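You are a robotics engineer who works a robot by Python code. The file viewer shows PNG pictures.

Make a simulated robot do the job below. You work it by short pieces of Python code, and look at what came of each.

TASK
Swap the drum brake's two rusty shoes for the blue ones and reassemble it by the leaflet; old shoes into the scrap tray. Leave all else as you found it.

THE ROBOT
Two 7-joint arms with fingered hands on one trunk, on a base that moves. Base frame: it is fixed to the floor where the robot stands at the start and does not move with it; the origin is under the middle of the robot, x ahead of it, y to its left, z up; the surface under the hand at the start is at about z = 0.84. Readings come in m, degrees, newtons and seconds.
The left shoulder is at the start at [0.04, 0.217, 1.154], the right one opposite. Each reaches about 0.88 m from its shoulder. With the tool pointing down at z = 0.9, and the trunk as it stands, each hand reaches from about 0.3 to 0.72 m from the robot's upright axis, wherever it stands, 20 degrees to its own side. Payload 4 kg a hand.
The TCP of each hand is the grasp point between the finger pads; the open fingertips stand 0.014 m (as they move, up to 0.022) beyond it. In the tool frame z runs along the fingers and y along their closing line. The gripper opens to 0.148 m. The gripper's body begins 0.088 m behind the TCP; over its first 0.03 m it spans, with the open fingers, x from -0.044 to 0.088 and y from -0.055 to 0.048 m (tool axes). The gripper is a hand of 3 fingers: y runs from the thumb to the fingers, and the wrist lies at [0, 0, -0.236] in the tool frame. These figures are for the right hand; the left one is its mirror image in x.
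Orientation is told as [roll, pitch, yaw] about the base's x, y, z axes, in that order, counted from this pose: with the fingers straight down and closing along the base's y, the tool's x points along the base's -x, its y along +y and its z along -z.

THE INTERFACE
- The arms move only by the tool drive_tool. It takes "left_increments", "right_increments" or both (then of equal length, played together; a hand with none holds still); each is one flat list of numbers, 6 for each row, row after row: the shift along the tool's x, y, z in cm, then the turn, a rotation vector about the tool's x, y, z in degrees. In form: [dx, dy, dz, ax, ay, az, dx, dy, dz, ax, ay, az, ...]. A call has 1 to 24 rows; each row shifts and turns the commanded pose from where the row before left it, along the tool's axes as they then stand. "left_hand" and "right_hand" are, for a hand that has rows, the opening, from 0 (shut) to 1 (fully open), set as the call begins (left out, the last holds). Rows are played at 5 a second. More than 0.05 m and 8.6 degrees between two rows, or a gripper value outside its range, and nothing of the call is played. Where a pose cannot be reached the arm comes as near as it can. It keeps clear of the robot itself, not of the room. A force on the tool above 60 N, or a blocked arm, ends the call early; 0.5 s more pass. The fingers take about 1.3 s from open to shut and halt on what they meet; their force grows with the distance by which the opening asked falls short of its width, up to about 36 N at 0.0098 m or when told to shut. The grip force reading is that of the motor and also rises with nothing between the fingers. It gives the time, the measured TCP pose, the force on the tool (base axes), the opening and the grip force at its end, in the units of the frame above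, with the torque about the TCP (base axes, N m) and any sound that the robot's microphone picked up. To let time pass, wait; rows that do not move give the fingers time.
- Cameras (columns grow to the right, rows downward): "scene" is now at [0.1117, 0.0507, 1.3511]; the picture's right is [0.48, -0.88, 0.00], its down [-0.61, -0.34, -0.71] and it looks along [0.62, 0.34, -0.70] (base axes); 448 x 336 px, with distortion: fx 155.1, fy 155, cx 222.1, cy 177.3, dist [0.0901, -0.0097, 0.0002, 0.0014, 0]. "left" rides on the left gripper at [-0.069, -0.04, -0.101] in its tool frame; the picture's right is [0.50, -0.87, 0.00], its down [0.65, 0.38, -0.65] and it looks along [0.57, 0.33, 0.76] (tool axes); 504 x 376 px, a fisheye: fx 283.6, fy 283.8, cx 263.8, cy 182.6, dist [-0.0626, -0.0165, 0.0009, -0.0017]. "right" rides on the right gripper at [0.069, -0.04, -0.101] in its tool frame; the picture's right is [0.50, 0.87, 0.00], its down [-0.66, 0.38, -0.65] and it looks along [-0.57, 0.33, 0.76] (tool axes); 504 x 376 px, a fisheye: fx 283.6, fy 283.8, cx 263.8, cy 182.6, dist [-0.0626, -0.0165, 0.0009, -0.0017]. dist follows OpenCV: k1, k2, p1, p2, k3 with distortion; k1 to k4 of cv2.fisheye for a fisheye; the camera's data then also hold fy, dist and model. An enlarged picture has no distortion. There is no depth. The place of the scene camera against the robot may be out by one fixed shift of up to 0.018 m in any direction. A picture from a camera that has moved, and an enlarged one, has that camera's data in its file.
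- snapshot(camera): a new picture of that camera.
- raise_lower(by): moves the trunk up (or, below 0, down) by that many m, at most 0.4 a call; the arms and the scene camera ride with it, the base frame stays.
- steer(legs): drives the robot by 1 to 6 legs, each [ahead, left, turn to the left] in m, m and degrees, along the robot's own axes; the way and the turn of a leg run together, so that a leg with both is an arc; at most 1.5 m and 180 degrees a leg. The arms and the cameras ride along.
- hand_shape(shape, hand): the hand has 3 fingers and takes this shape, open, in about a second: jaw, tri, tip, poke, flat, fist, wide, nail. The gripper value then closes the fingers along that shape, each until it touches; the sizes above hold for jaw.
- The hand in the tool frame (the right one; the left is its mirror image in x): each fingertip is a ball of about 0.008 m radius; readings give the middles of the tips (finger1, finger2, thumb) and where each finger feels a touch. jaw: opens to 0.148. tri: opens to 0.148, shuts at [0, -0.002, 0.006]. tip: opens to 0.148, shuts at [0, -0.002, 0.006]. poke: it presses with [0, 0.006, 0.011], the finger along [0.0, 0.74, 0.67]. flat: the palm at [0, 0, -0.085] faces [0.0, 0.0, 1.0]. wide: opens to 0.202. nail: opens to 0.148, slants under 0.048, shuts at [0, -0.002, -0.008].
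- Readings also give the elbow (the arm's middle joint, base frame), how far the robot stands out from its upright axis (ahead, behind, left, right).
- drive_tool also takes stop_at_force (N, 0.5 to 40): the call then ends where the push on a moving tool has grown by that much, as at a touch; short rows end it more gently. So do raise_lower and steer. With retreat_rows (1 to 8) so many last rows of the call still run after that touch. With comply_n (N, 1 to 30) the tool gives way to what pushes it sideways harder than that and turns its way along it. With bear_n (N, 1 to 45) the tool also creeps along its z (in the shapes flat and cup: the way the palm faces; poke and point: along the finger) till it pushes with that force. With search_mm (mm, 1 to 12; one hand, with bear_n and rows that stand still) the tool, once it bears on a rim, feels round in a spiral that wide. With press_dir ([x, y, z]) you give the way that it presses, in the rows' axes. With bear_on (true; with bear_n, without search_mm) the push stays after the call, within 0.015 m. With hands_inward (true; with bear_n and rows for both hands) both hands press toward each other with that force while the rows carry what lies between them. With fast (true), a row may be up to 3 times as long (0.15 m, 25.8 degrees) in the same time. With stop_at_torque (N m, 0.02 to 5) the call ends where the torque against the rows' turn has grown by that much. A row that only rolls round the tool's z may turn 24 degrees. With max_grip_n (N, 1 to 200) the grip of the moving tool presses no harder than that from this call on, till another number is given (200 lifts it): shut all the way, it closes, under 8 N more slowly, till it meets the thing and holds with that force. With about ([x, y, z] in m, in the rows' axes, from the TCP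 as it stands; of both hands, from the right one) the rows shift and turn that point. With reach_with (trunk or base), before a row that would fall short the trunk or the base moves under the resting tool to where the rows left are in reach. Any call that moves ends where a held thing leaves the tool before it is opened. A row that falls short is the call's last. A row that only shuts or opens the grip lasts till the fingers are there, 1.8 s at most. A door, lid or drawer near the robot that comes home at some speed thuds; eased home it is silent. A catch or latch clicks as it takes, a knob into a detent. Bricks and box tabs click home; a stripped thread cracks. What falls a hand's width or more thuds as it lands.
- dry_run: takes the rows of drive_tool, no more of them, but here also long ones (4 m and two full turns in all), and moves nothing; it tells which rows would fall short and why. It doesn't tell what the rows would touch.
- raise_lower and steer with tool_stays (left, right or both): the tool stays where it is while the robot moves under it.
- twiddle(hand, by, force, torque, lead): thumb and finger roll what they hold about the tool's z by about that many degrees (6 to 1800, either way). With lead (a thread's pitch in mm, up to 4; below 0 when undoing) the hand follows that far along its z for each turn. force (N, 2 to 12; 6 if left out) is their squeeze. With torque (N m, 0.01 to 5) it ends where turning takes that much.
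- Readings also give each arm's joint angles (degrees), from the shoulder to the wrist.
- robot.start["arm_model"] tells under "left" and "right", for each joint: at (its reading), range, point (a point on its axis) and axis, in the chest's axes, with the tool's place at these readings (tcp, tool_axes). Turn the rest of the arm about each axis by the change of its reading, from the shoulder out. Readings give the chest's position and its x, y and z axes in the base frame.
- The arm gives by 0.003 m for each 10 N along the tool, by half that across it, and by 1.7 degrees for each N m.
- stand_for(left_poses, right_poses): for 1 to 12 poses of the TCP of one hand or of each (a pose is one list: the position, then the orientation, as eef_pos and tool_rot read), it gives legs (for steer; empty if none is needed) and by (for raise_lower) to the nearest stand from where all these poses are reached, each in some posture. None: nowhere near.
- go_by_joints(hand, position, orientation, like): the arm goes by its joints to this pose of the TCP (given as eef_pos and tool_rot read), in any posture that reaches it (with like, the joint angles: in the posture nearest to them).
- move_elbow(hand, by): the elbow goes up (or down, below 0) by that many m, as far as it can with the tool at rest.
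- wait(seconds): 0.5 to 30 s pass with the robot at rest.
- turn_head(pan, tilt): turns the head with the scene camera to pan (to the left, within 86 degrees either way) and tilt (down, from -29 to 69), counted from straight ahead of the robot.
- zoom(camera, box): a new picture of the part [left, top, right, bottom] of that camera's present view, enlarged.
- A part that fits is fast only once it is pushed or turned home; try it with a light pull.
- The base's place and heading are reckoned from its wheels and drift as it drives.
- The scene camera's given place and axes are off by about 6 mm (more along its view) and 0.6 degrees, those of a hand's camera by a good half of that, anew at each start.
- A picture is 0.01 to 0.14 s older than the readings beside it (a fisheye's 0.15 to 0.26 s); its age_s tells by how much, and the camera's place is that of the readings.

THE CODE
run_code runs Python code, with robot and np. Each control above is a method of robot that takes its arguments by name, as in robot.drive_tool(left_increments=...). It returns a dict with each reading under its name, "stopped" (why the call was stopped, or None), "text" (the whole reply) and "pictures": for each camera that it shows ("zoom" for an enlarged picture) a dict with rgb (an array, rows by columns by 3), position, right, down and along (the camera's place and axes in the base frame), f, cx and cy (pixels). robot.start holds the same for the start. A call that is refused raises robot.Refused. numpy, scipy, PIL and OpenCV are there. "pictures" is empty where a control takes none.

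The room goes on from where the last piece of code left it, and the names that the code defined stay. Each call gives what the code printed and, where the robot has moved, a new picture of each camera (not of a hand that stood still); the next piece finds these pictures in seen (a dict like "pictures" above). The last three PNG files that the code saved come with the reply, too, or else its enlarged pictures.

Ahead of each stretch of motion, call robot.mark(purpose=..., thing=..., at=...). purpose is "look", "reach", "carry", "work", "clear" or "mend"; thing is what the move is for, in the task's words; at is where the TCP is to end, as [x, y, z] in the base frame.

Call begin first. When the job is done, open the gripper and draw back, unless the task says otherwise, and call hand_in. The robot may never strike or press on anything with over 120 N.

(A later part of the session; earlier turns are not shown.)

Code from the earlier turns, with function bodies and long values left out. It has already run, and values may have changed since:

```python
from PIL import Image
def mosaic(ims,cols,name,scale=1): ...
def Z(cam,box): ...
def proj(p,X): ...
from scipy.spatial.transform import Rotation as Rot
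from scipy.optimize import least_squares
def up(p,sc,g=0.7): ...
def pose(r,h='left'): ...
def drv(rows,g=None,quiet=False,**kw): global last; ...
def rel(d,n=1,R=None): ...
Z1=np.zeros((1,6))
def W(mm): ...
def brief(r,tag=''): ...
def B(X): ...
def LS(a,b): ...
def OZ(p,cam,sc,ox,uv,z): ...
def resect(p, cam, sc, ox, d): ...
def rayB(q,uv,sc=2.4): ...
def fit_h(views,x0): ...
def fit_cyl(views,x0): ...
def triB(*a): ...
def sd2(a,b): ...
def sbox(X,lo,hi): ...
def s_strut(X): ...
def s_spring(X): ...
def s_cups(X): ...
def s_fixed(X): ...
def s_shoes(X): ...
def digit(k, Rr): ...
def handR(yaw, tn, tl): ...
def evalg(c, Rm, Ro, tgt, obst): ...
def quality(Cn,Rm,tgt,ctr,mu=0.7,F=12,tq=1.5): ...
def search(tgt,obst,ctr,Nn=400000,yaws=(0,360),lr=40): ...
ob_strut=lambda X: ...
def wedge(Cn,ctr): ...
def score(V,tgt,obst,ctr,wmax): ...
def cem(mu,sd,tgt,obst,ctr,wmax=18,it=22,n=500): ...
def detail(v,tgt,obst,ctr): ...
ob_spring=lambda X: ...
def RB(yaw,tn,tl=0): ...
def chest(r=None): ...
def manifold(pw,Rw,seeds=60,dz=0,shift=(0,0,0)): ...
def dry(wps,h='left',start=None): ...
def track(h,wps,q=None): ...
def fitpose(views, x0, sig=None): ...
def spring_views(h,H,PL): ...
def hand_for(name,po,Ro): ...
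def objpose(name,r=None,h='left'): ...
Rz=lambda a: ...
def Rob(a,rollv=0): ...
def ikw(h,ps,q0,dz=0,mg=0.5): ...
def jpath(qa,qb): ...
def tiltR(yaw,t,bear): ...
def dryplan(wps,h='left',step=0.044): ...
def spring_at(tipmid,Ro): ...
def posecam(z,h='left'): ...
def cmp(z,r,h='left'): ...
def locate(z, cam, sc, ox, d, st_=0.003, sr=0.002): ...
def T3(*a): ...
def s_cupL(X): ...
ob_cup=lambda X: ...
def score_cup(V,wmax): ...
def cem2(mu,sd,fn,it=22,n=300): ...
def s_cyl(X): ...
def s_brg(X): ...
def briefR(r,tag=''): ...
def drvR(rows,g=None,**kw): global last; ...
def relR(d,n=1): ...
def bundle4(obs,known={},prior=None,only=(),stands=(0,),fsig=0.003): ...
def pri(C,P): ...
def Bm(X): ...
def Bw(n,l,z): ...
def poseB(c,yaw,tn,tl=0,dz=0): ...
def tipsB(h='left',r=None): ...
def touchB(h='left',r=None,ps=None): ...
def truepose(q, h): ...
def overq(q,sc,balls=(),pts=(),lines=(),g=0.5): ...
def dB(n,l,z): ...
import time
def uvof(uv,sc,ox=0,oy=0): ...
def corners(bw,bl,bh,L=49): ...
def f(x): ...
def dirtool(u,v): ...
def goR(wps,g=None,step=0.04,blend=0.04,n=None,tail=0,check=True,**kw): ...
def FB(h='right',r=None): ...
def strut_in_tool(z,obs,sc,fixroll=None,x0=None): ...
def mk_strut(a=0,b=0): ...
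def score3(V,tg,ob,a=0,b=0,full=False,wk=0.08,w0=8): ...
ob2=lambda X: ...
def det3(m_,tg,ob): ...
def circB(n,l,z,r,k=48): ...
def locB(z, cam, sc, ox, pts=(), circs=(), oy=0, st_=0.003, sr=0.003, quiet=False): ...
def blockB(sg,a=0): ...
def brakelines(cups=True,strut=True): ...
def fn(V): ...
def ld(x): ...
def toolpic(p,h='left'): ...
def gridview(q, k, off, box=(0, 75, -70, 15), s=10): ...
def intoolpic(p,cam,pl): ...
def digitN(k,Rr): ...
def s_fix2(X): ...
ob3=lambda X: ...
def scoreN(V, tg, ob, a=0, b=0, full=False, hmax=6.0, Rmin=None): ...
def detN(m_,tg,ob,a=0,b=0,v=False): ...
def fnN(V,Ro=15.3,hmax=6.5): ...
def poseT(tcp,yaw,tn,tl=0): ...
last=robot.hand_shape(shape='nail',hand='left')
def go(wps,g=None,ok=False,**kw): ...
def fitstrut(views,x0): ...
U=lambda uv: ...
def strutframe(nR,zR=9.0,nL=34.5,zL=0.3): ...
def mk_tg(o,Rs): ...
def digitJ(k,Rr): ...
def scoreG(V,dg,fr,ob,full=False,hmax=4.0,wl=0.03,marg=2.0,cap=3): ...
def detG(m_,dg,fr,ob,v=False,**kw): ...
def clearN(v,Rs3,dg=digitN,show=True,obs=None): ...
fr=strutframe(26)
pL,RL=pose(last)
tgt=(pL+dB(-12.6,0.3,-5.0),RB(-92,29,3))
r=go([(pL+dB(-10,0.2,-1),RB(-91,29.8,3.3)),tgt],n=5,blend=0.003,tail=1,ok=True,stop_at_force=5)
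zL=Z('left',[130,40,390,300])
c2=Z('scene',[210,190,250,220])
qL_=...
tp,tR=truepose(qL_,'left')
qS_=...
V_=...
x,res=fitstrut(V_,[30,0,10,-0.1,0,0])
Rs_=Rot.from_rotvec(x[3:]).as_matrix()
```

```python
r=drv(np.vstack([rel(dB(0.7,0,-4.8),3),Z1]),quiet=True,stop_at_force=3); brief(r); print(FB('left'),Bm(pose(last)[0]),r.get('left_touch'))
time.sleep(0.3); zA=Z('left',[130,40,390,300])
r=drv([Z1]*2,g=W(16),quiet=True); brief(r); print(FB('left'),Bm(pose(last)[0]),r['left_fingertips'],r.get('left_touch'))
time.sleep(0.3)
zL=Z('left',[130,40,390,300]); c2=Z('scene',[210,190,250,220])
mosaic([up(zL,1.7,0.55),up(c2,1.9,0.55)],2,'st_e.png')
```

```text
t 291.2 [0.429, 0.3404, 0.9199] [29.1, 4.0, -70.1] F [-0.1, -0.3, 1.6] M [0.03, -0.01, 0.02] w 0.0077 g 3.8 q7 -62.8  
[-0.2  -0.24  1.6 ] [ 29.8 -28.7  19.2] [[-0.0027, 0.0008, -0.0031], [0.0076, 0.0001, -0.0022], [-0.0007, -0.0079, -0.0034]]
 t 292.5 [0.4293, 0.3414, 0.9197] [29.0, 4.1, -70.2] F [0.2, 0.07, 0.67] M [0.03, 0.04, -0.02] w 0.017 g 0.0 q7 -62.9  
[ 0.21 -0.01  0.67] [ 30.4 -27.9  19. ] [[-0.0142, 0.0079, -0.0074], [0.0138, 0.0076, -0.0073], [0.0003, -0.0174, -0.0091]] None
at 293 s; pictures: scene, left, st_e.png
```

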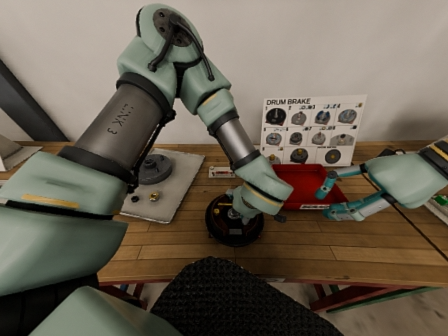

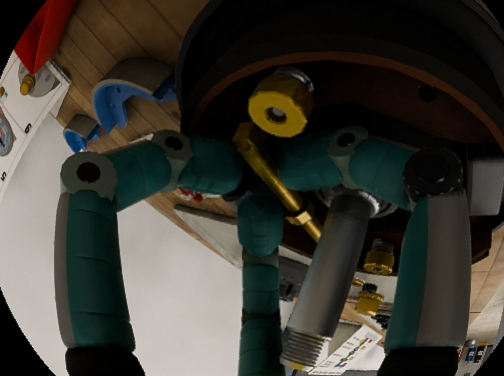

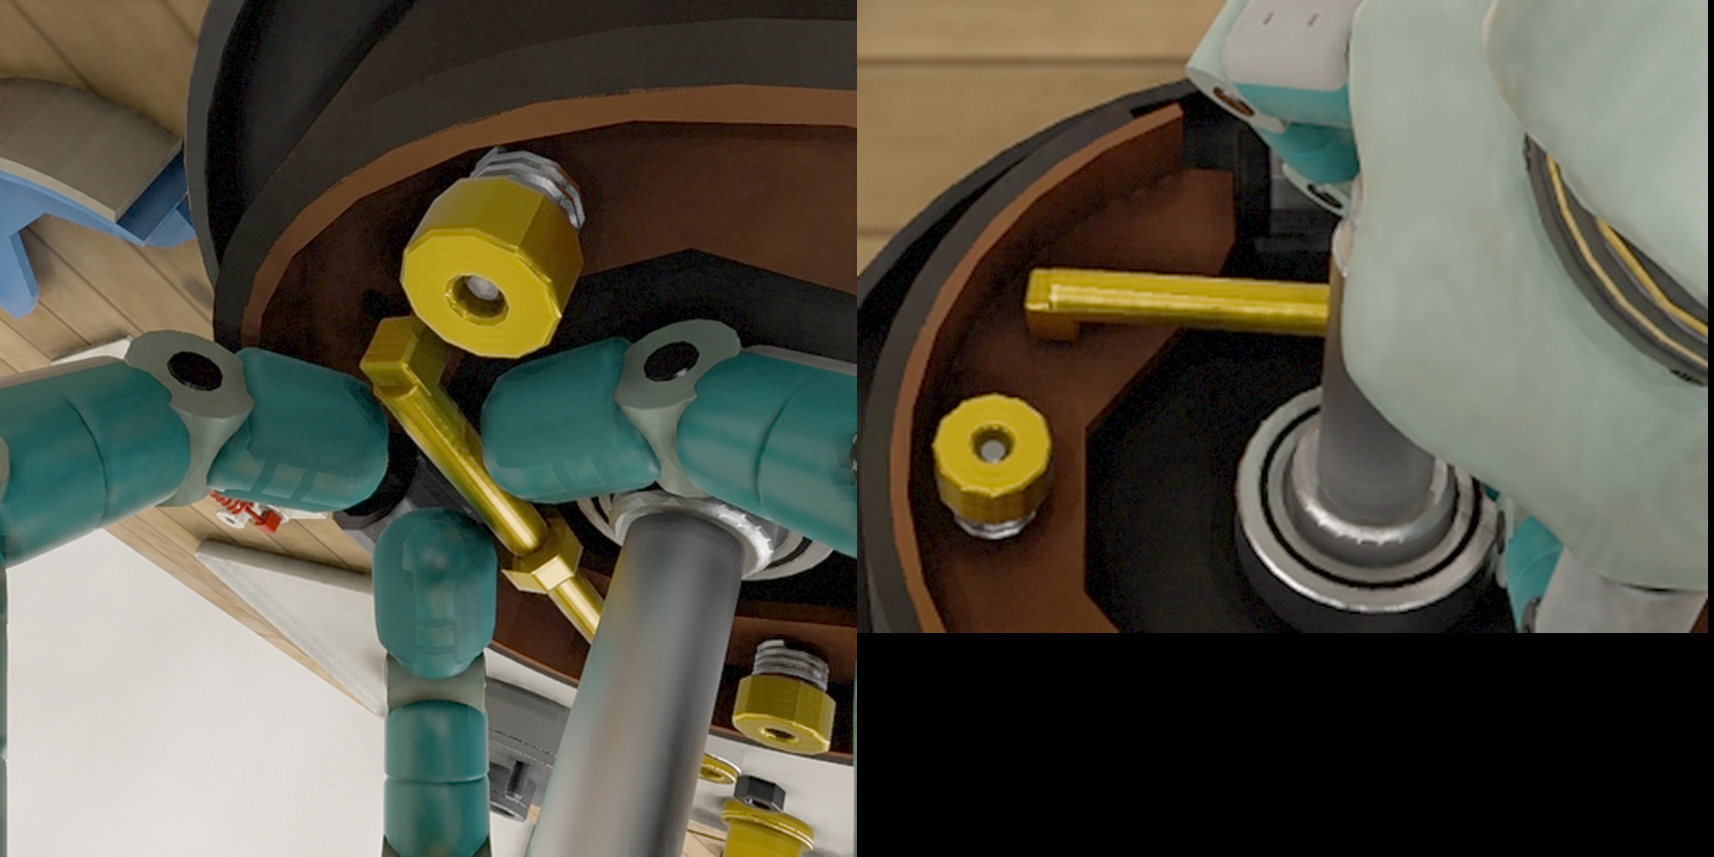

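```python
qL_=locB(zL,'left',1.7,0,circs=[((0,-58,21.3,9.1),[(401,279),(406,248),(433,229),(476,229),(521,249),(551,283),(560,318),(543,347),(503,358),(456,347),(418,316)]),((0,58,21.3,9.1),[(733,716),(770,712),(830,738),(805,754)]),((0,0,8.1,20.7),[(580,505),(615,548),(790,577),(828,555)])])
tp,tR=truepose(qL_,'left'); print('TCP',Bm(tp),'reading',Bm(pose(last)[0]))
qS_=locB(c2,'scene',1.9,857,circs=[((0,58,21.3,9.1),[(932,450),(947,412),(987,395),(1032,409),(1051,446),(1035,481),(992,492),(949,479)]),((0,0,8.1,20.7),[(1235,500),(1252,440),(1297,395),(1467,575),(1372,612),(1267,570)])])
V_=[(qL_,(3.6,-52.6,8.1),U((358,367)),1),(qL_,(-3.6,-52.6,8.1),U((401,362)),1),(qL_,(3.6,-52.6,0),U((381,319)),1),(qL_,(-3.6,-52.6,0),U((420,316)),.5),
    (qS_,(0,46,12),uvof((1050,284),1.9,857),1),(qS_,(-3.6,52.6,0),uvof((1028,337),1.9,857),1)]
x,res=fitstrut(V_,[30,0,10,-0.1,0,0]); print(x[:3].round(1),np.degrees(x[3:]).round(1),res)
Rs_=Rot.from_rotvec(x[3:]).as_matrix()
for nm,X in dict(Rtip=(0,-49,-9),Ltip=(0,49,-9),Lblk=(0,49,0),rod=(0,-28,8.3)).items(): print(nm,(x[:3]+Rs_@X).round(1))
print('rod in tool',[ (tR.T@(Bw(*(x[:3]+Rs_@[0,l,8.3]))-tp)*1000).round(1) for l in (-38,-30,-22)])
fr=(x[:3].copy(),Rs_)
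for hm,wl in ((2,0.1),(3,0.2),(4,0.25)):
    kw=dict(hmax=hm,wl=wl,cap=1.3,marg=3)
    def fn(V): V=V.copy(); V[:,6]=16.5; return scoreG(V,digitN,fr,ob3,**kw)
    m_=cem2([-93,18,-1,32,-28,13,16.5],[4,4,4,2,3,2,1],fn,it=25,n=220); m_[6]=16.5; detG(m_,digitN,fr,ob3,**kw)
```

```text
cam shift (brake mm) [-0.7 -0.5  0.8] rot [ 0.06 -0.04  0.02] res [ 0.8  0.1 -0.1  0.1 -0.2  0.5  0.4  0.8  0.6 -0.3  0.3 -0.9 -1.9 -1.3 -0.3  1.3 -3.7 -2.  -0.3]
TCP [ 29.5 -28.7  17.6] reading [ 30.4 -27.9  19. ]
   cam shift (brake mm) [-2.7 -0.3  3. ] rot [ 0.07 -0.07 -0.2 ] res [ 0.  -0.1  0.3  1.   0.3 -0.4  2.5  1.3 -0.1  2.1  0.6  1.3 -0.5 -1.5]
[37.5  2.7 -2.9] [-11.1  -1.3 -10. ] [ 2.  -1.   0.4  0.8 -2.   0.3 -0.8 -0.   1.4 -1.2 -1.3  1.3]
Rtip [ 28.9 -46.4  -2.5]
Ltip [ 46.1  48.3 -21. ]
Lblk [ 46.1  50.  -12.2]
rod [ 32.5 -22.8  10.5]
rod in tool [array([-4. , -1.2,  5. ]), array([ 3.6, -1.1,  7.4]), array([11.2, -1. ,  9.8])]
[-95.6  35.6  -0.9  36.8 -33.6  10.2  16.5] s -9.2 open -1.7 tgt 0.5 shut -1.7 H [0.2 5.1 3.2] Rc [12.9 10.5 12.9] l [-51. -31. -39.]
[-94.2  35.7   2.3  38.9 -29.6   7.1  16.5] s -11.1 open -3.7 tgt -0.4 shut -3.4 H [-3.1  3.   0.5] Rc [13.2 11.1 13.2] l [-47. -26. -35.]
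[-90.5  34.8   3.2  39.  -27.5   7.6  16.5] s -12.2 open -3.3 tgt 0.7 shut -3.1 H [-2.  4.  1.] Rc [11.7 10.8 13.5] l [-43. -25. -34.]
at 293 s; pictures: none, as the robot has not moved
```

```python
def f(x):
    R1_=Rot.from_rotvec(x[3:]).as_matrix(); r=[(proj(q,Bw(*(x[:3]+R1_@np.array(X))))[0]-uv)*w for q,X,uv,w in V_]
    r.append([((x[:3]+R1_@[0,-49,-9])[2]-2.8)*4,((x[:3]+R1_@[0,52.6,0])[2]-2.7)*4]); return np.concatenate(r)
s=least_squares(f,[30,0,8,-0.1,0,-0.1]); x=s.x; print(x[:3].round(1),np.degrees(x[3:]).round(1),s.fun.round(1))
Rs_=Rot.from_rotvec(x[3:]).as_matrix()
for nm,X in dict(Rtip=(0,-49,-9),Ltip=(0,49,-9),Lblk=(0,49,0),rod=(0,-28,8.3)).items(): print(nm,(x[:3]+Rs_@X).round(1))
print('rod in tool',[ (tR.T@(Bw(*(x[:3]+Rs_@[0,l,8.3]))-tp)*1000).round(1) for l in (-38,-30,-22)])
fr=(x[:3].copy(),Rs_); cands=[]
for hm,wl in ((2,0.1),(3,0.2),(4,0.25)):
    kw=dict(hmax=hm,wl=wl,cap=1.3,marg=3)
    def fn(V): V=V.copy(); V[:,6]=16.5; return scoreG(V,digitN,fr,ob3,**kw)
    m_=cem2([-93,18,-1,32,-28,13,16.5],[4,4,4,2,3,2,1],fn,it=25,n=220); m_[6]=16.5; detG(m_,digitN,fr,ob3,**kw); cands.append(m_)
Image.fromarray(overq(qL_,2,lines=brakelines(strut=False)+[np.array([Bw(*(x[:3]+Rs_@[0,l,8.3])) for l in (-49,49)])])).save('st_f.png')
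```

```text
[29.5  1.3  7.1] [-4.9 -2.8 -6.8] [ 0.9  0.6  0.4  0.7 -1.   2.4  0.2  0.2  5.5 -1.  -1.6  1.4 -2.7  0.2]
Rtip [ 24.  -47.9   2.1]
Ltip [35.7 49.  -5.9]
Lblk [35.3 49.8  3. ]
rod [ 25.8 -25.6  17.6]
rod in tool [array([-6.8, -3.6, -3.5]), array([ 1. , -3.5, -2. ]), array([ 8.9, -3.3, -0.6])]
[-94.5  16.2  -2.6  30.9 -31.   12.1  16.5] s -2.4 open 1.1 tgt 0.1 shut 1.8 H [0.6 2.  1.3] Rc [11.7 12.  13.5] l [-43. -22. -33.]
[-94.1  14.2  -1.2  30.8 -28.8  12.5  16.5] s -5.1 open 1.3 tgt 0.3 shut 2.0 H [1.3 3.  2.1] Rc [11.4 11.4 13.5] l [-41. -21. -31.]
[-95.6  10.2   2.5  30.7 -22.   12.1  16.5] s -5.7 open 0.6 tgt -0.4 shut 1.0 H [1.  4.  2.6] Rc [12.6 11.1 12.9] l [-35. -15. -25.]
at 293 s; pictures: st_f.png
```

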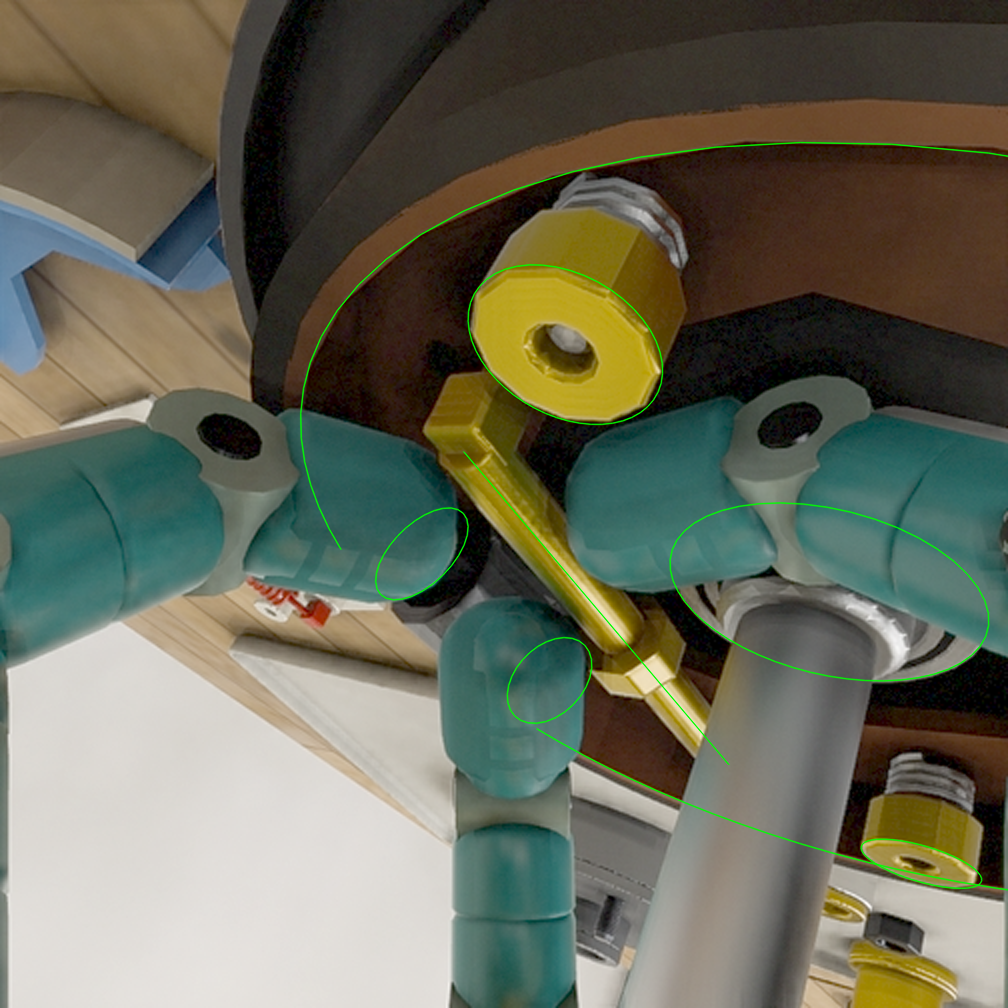

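```python
pL,RL=pose(last); G2=np.array([-95,13.5,-1.5,30.6,-26.3,12.3]); detG(np.append(G2,16.5),digitN,fr,ob3)
tgt=(pL+dB(*(G2[3:]-[29.7,-28.5,17.9])),RB(*G2[:3]))
robot.mark(purpose='reach',thing='strut',at=tgt[0].round(4).tolist())
r=go([tgt],n=5,tail=2,ok=True,stop_at_force=4); print(FB('left'),Bm(pose(last)[0]),r['left_fingertips'],touchB())
time.sleep(0.3)
zL=Z('left',[130,40,390,300]); zR=Z('right',[130,10,230,110])
mosaic([up(zL,1.7,0.55),up(zR,1.7,0.55)],2,'st_g.png')
```

```text
[-95.   13.5  -1.5  30.6 -26.3  12.3  16.5] s -1.1 open -0.1 tgt -0.0 shut 1.0 H [1.4 3.1 2.2] Rc [12.3 12.  13.2] l [-39. -18. -29.]
  rows 7 err mm [-0.1 -0.2 -0.7] deg [-0.1   0.05  0.05]
 t 294.3 [0.4293, 0.3436, 0.9134] [13.5, -0.4, -74.1] F [-0.48, -0.66, 1.08] M [-0.02, 0.02, 0.02] w 0.0171 g 0.0 q7 -78.9  
[-0.68 -0.45  1.08] [ 31.2 -25.8  12.7] [[-0.0142, 0.0079, -0.0074], [0.0138, 0.0076, -0.0073], [-0.0003, -0.0163, -0.0085]] [None, None, [-7.5, -18.9, 9.2]]
at 295 s; pictures: scene, left, st_g.png
```

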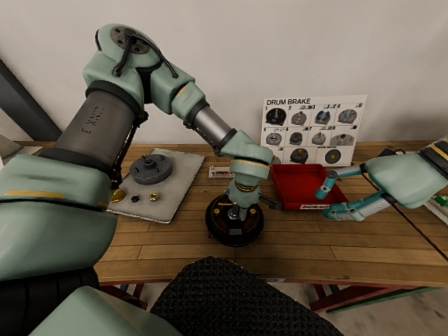

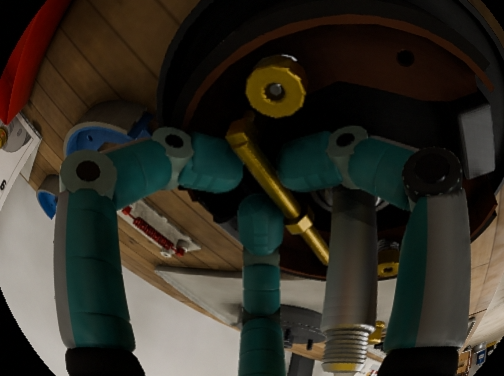

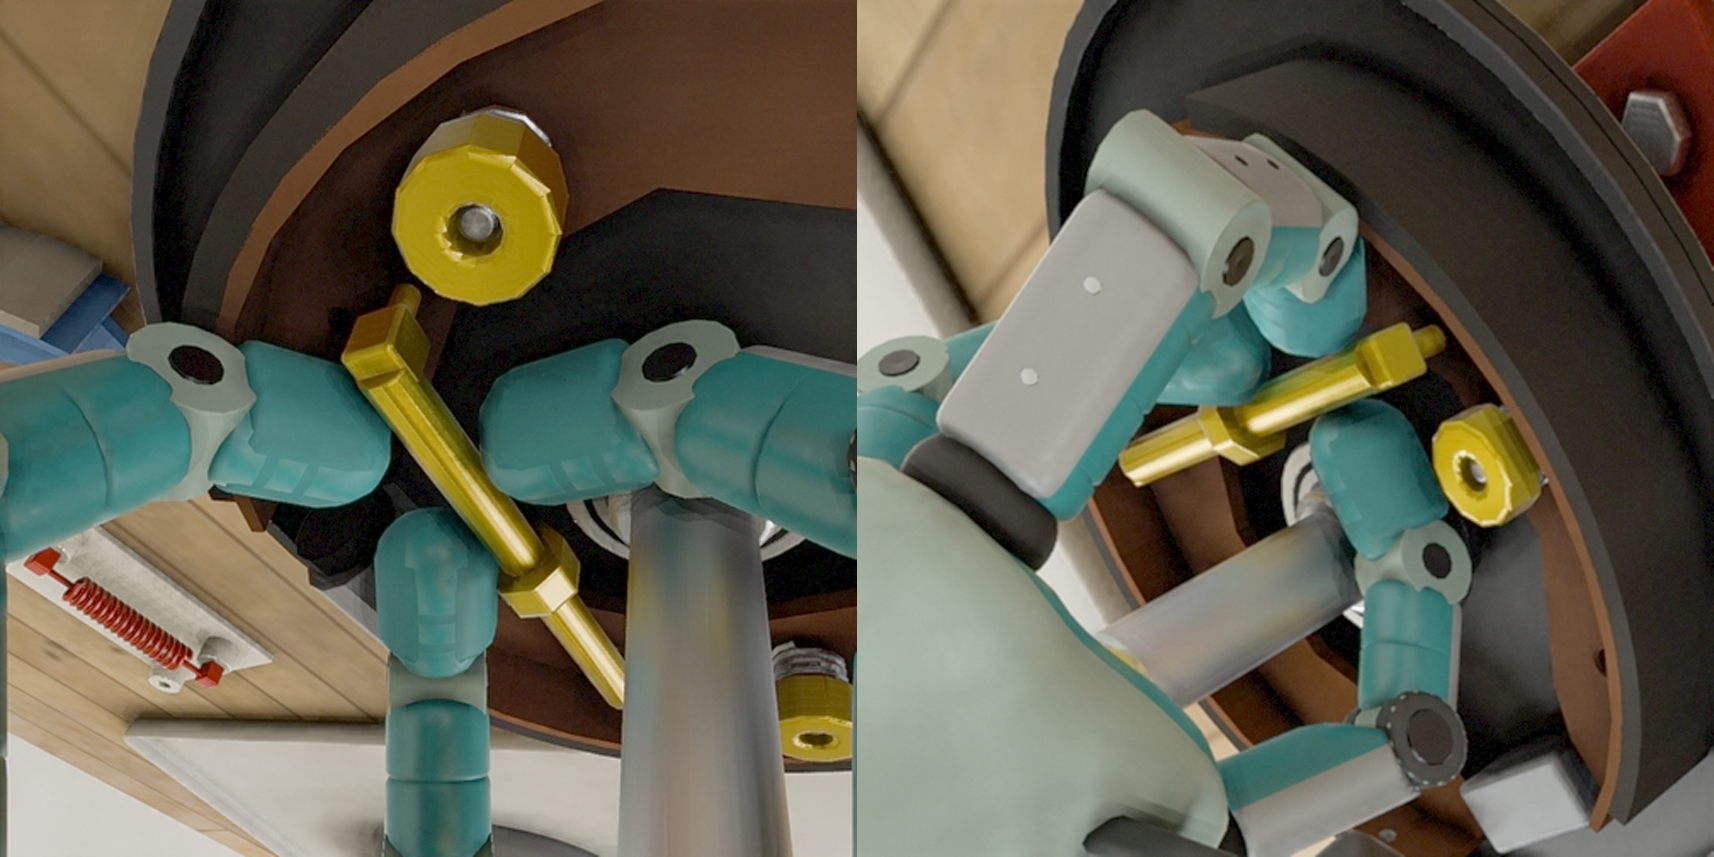

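```python
r=drv([Z1]*2,g=0.0,max_grip_n=6,quiet=True); brief(r); print(FB('left'),Bm(pose(last)[0]),r['left_fingertips'],r.get('left_touch'))
time.sleep(0.3); zA=Z('left',[130,40,390,300])
robot.mark(purpose='carry',thing='strut',at=(pose(last)[0]+dB(0,0,100)).round(4).tolist())
r=drv(np.vstack([rel(dB(0.5,0,15),4),Z1]),quiet=True,stop_at_force=5); brief(r); print(FB('left'),Bm(pose(last)[0]),r['left_fingertips'],r.get('left_touch'))
time.sleep(0.3)
zL=Z('left',[130,40,390,300]); zR=Z('right',[130,10,230,110])
mosaic([up(zA,1.3,0.55),up(zL,1.3,0.55),up(zR,1.3,0.55)],3,'st_h.png')
```

```text
t 295.8 [0.4293, 0.3437, 0.9131] [13.5, -0.4, -74.1] F [-0.15, 0.01, 1.0] M [0.0, 0.0, -0.04] w 0.0095 g 5.8 q7 -78.8  
[-0.14  0.06  1.  ] [ 31.2 -25.7  12.4] [[-0.0094, 0.0059, -0.01], [0.0051, 0.0052, -0.0091], [-0.0002, -0.0146, -0.0076]] [[-0.008, 0.0013, -0.0083], [0.0052, 0.0005, -0.0085], [0.0, -0.0092, -0.0079]]
 t 297.0 [0.4294, 0.3462, 0.9273] [13.5, -0.4, -74.0] F [-1.3, 2.8, -1.7] M [-0.04, -0.03, -0.02] w 0.0075 g 6.1 q7 -80.4  
[-0.22  3.08 -1.7 ] [ 32.2 -23.4  26.6] [[-0.0077, 0.0055, -0.0105], [0.0053, 0.0056, -0.0094], [0.0, -0.014, -0.008]] [[-0.0059, 0.0017, -0.009], [0.0023, 0.0015, -0.0079], [0.0009, -0.0091, -0.0072]]
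at 297 s; pictures: scene, left, st_h.png
```

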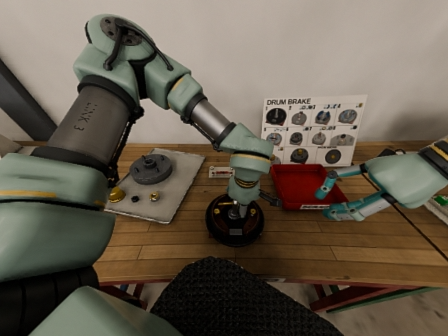

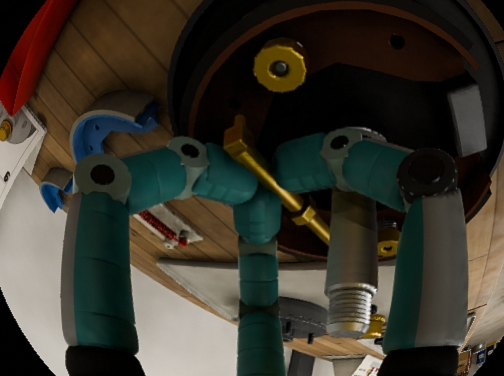

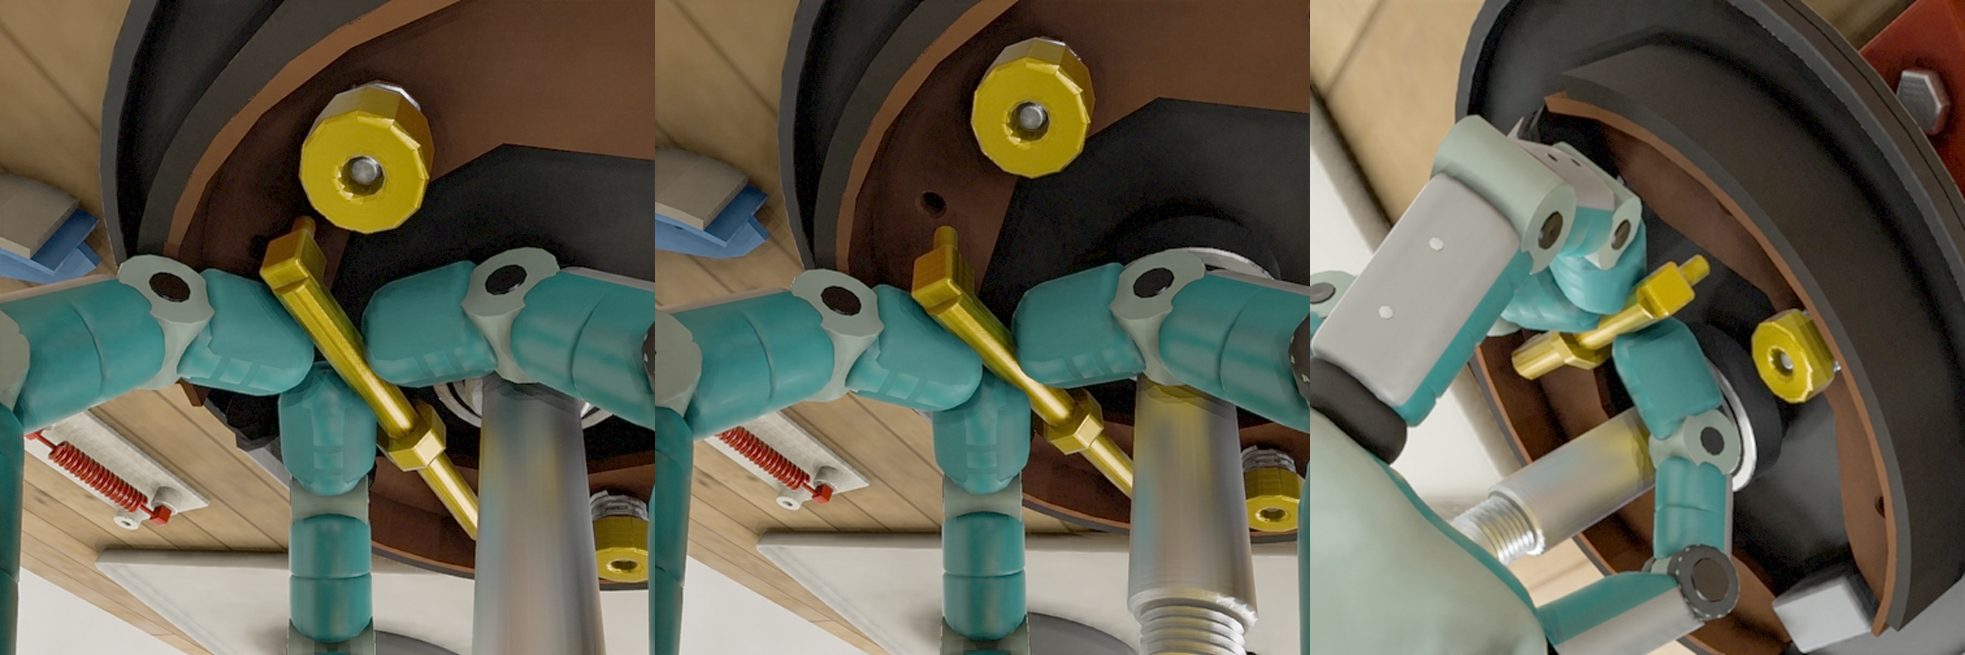

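```python
c2=Z('scene',[210,190,250,220])
mosaic([up(zL,1.7,0.55),up(c2,1.9,0.55),up(zR,1.7,0.55)],3,'st_i.png',0.75)
a=Z('left',[215,105,275,165]); b=Z('right',[145,35,205,95])
mosaic([up(a,1.6,0.55),up(b,1.6,0.55)],2,'st_j.png')
```

```text
at 297 s; pictures: st_i.png, st_j.png
```

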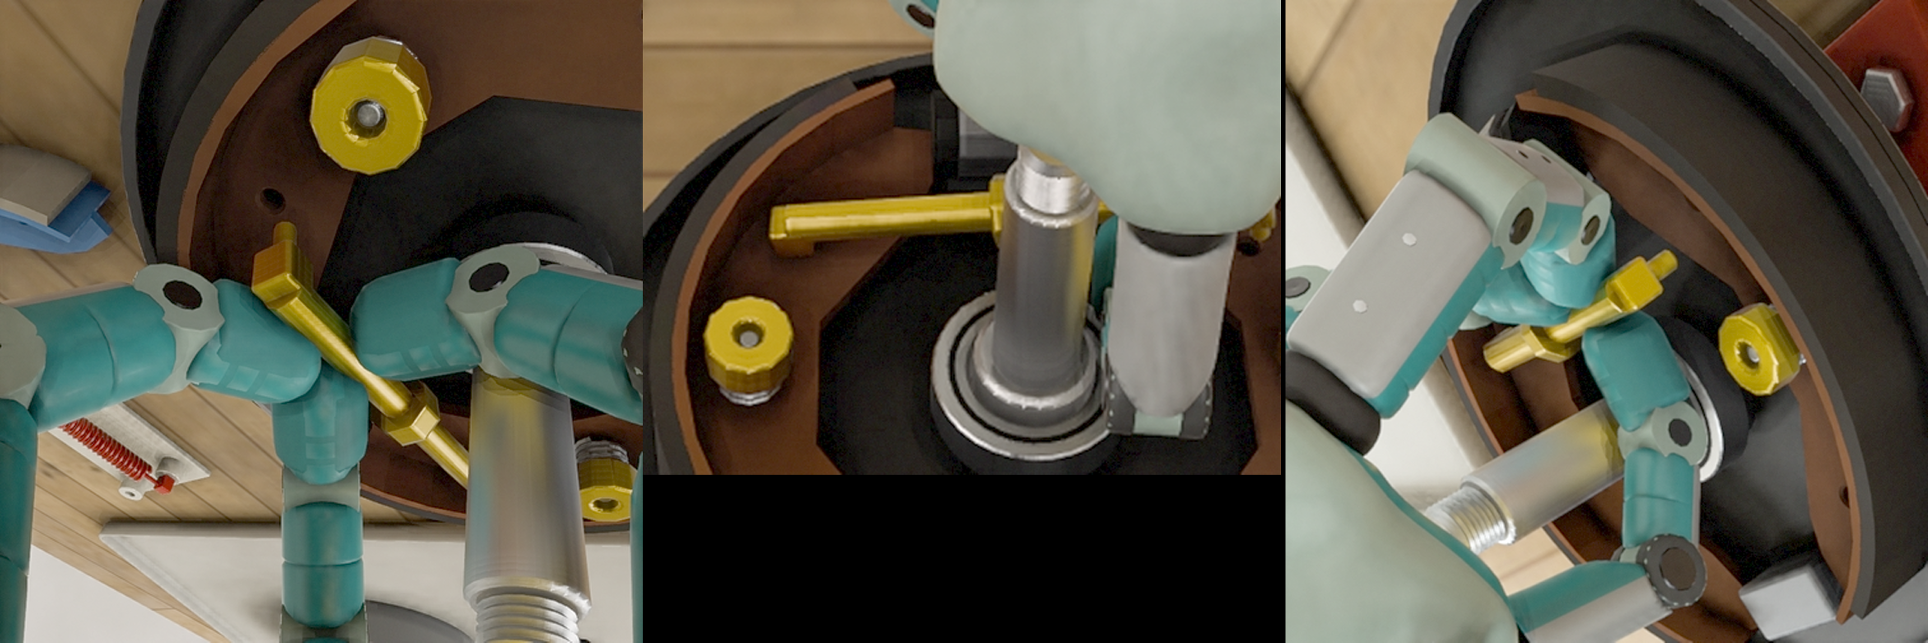

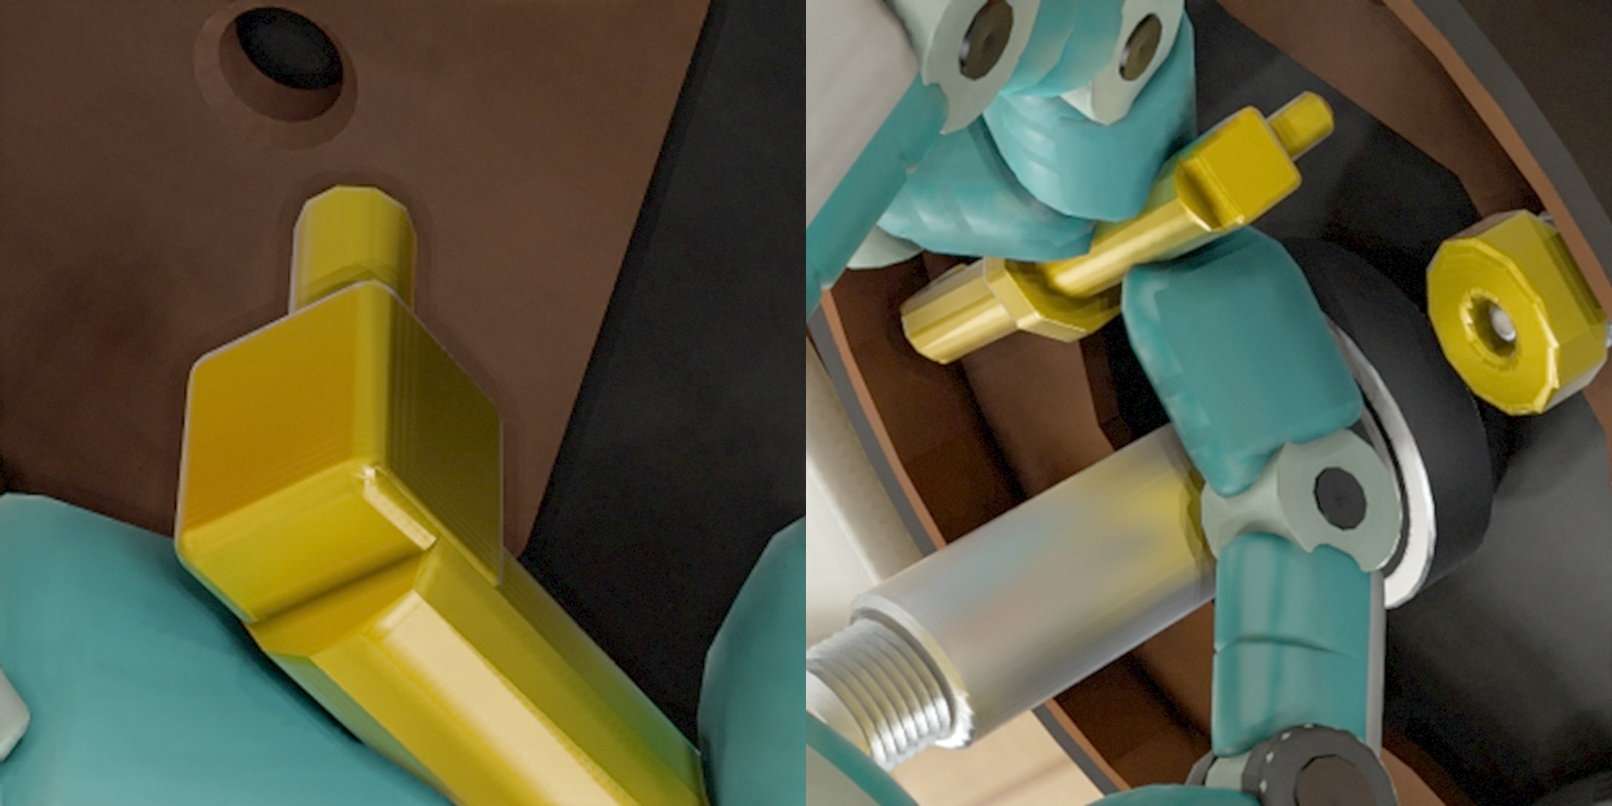

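```python
r=drv(np.vstack([rel(dB(0.1,1.2,0.0),1),Z1,Z1,Z1]),g=0.0,max_grip_n=15,quiet=True); brief(r); print(FB('left'),Bm(pose(last)[0]),r['left_fingertips'],r.get('left_touch'))
time.sleep(0.3)
def look3(name,bl=(130,40,390,300),br=(130,10,230,110),bs=(210,190,250,220),sc=1.3):
    global zL,zR,c2
    zL=Z('left',bl); zR=Z('right',br); c2=Z('scene',bs)
    mosaic([up(zL,sc,0.55),up(c2,sc*504/448,0.55),up(zR,sc,0.55)],3,name)
look3('st_k.png')
```

```text
t 297.9 [0.4292, 0.3467, 0.9278] [13.6, -0.4, -74.1] F [-0.5, 1.6, -1.34] M [-0.01, -0.01, 0.0] w 0.0063 g 14.9 q7 -80.4  
[ 0.1   1.67 -1.34] [ 32.2 -22.9  27.1] [[-0.0087, 0.0055, -0.0099], [0.0045, 0.0045, -0.0089], [0.0, -0.0131, -0.0081]] [[-0.0037, 0.0028, -0.008], [0.0011, 0.0017, -0.0065], [-0.0006, -0.0083, -0.0068]]
at 298 s; pictures: scene, st_k.png
```

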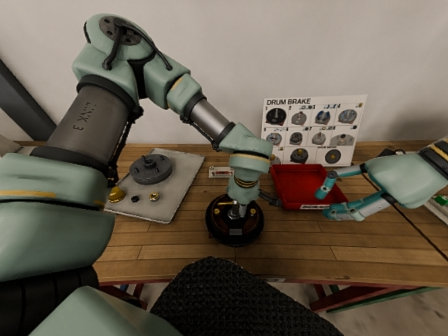

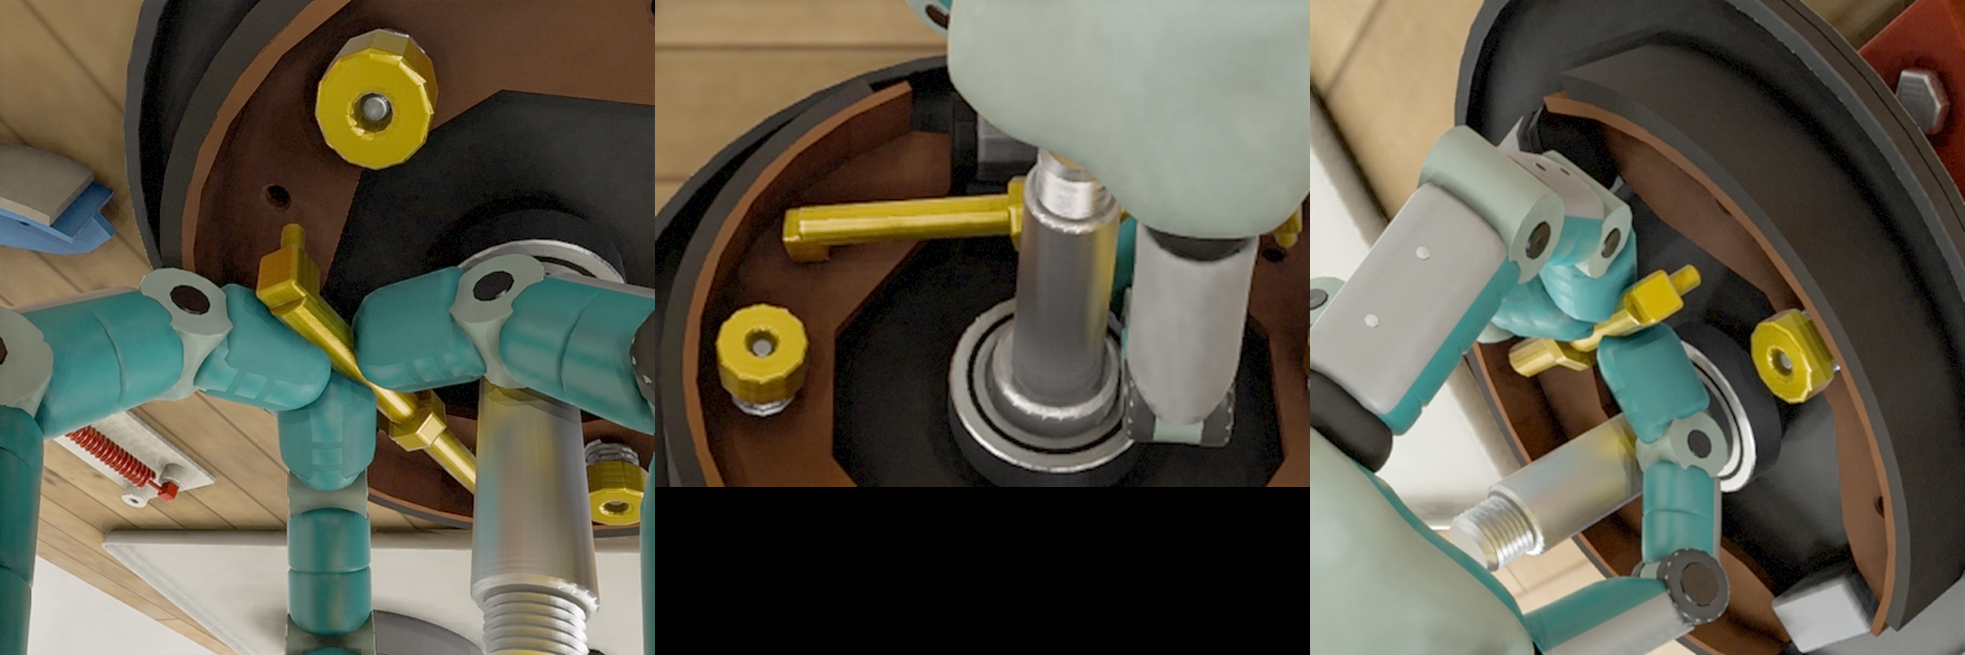

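```python
r=drv(np.vstack([rel(dB(0.0,2.0,1.0),2),Z1,Z1,Z1]),quiet=True); brief(r); print(FB('left'),Bm(pose(last)[0]),r['left_fingertips'],r.get('left_touch'))
time.sleep(0.3); look3('st_l.png')
```

```text
t 299.0 [0.4293, 0.3477, 0.9286] [13.6, -0.4, -74.1] F [-0.54, -0.65, -0.08] M [0.0, 0.03, 0.05] w 0.0062 g 10.3 q7 -80.5  
[-0.74 -0.41 -0.08] [ 32.7 -22.   27.9] [[-0.0087, 0.0055, -0.0099], [0.0045, 0.0045, -0.0089], [0.0, -0.0131, -0.0081]] [[-0.0051, 0.0031, -0.0075], [0.0012, 0.0024, -0.007], [-0.0004, -0.0075, -0.0066]]
at 299 s; pictures: scene, st_l.png
```

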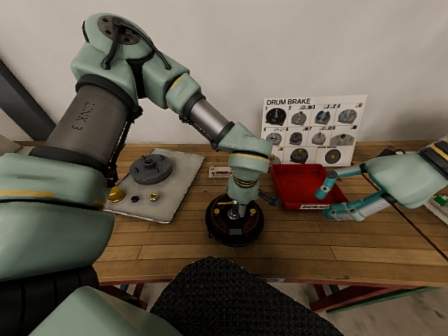

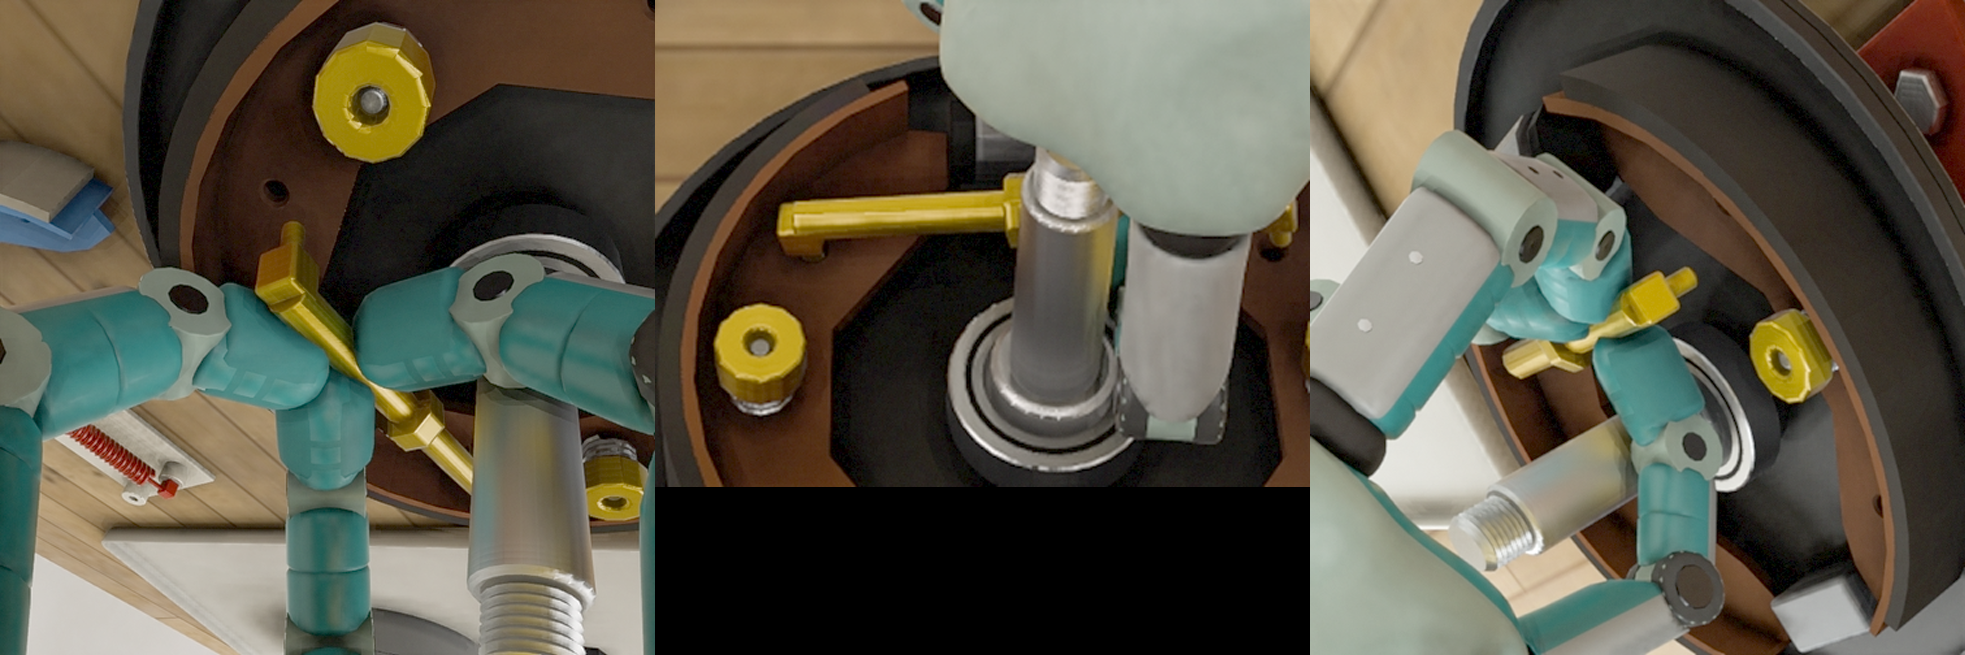

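```python
r=drv(np.vstack([rel(dB(0.0,1.2,5.0),3),Z1,Z1,Z1]),quiet=True); brief(r); print(FB('left'),Bm(pose(last)[0]),r['left_fingertips'],r.get('left_touch'))
time.sleep(0.3); look3('st_m.png')
```

```text
t 300.3 [0.4272, 0.3491, 0.932] [13.6, -0.4, -74.0] F [0.05, -0.37, -0.69] M [-0.02, 0.01, 0.03] w 0.0061 g 10.2 q7 -81.1  
[-0.09 -0.36 -0.69] [ 31.2 -19.9  31.3] [[-0.0087, 0.0055, -0.0099], [0.0045, 0.0045, -0.0089], [0.0, -0.0131, -0.0081]] [[-0.0048, 0.0024, -0.0082], [0.0013, 0.0016, -0.0063], [-0.0005, -0.0071, -0.007]]
at 300 s; pictures: scene, left, st_m.png
```

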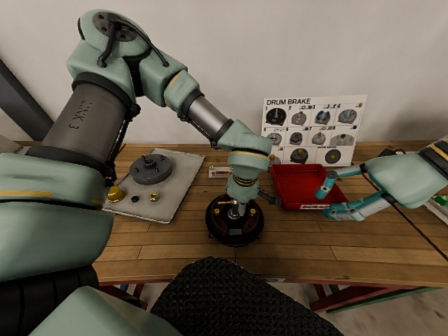

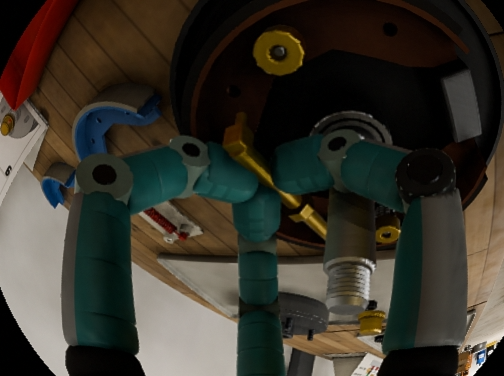

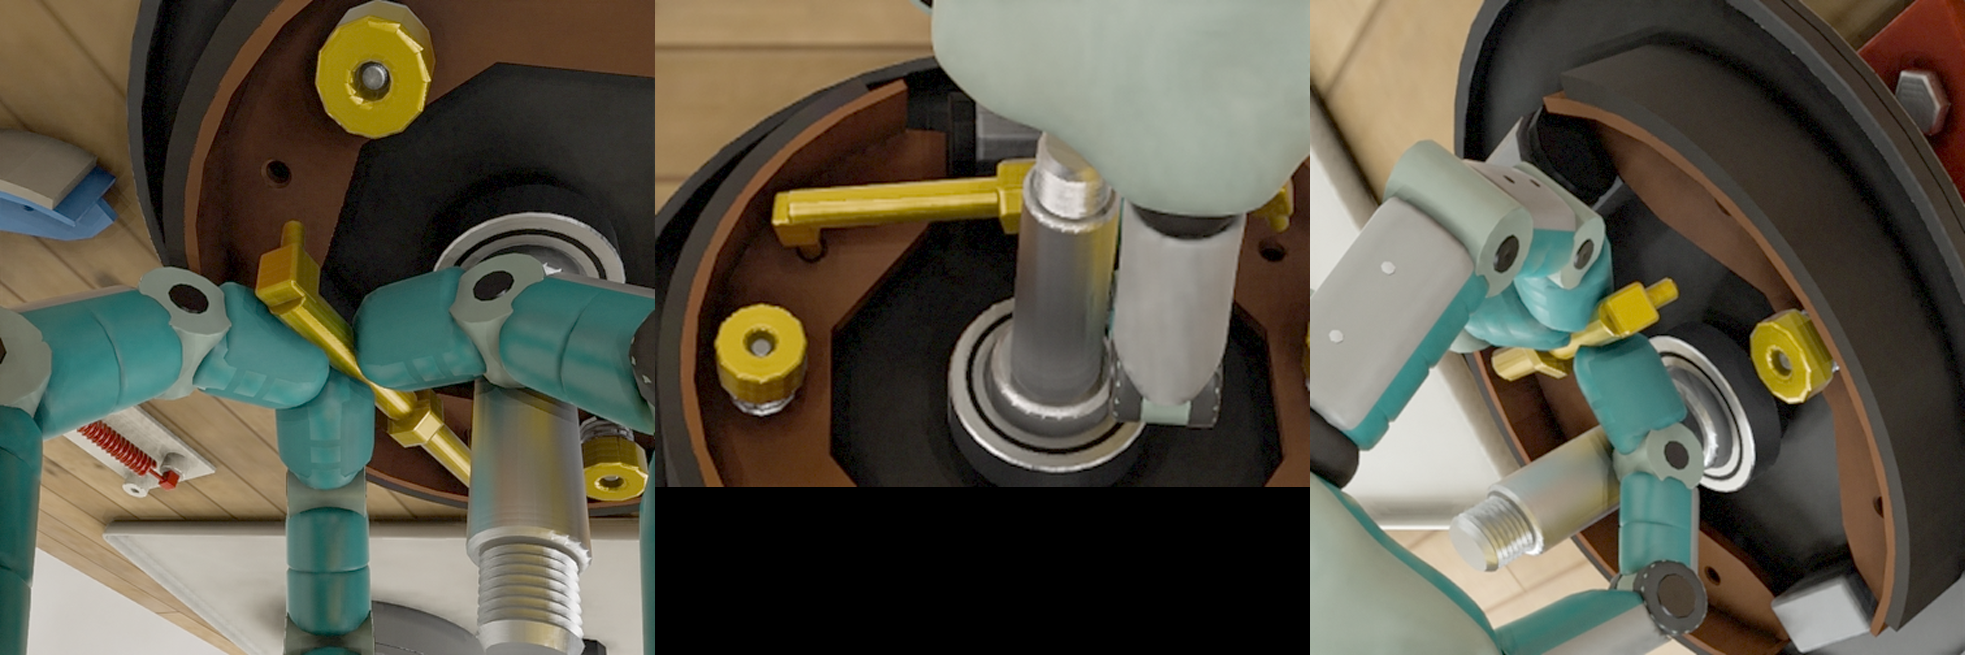

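```python
r=drv(np.vstack([rel(dB(0.4,0.6,6.0),3),rel(dB(2,-1.5,8.0),1),rel(dB(2,-1.5,12.0),1),Z1]),quiet=True,stop_at_force=3); brief(r); print(FB('left'),Bm(pose(last)[0]),r['left_fingertips'],r.get('left_touch'))
time.sleep(0.3); look3('st_n.png',bs=(210,180,255,214))
```

```text
t 302.2 [0.432, 0.3481, 0.96] [13.6, -0.4, -74.1] F [0.2, -0.2, 0.4] M [-0.04, 0.01, 0.0] w 0.0061 g 10.9 q7 -85.2  
[ 0.12 -0.26  0.4 ] [ 35.3 -22.6  59.3] [[-0.0087, 0.0055, -0.0099], [0.0033, 0.0046, -0.0087], [0.0, -0.0131, -0.0081]] [None, [0.0015, 0.0018, -0.0062], [0.0001, -0.0081, -0.0074]]
at 302 s; pictures: scene, left, st_n.png
```

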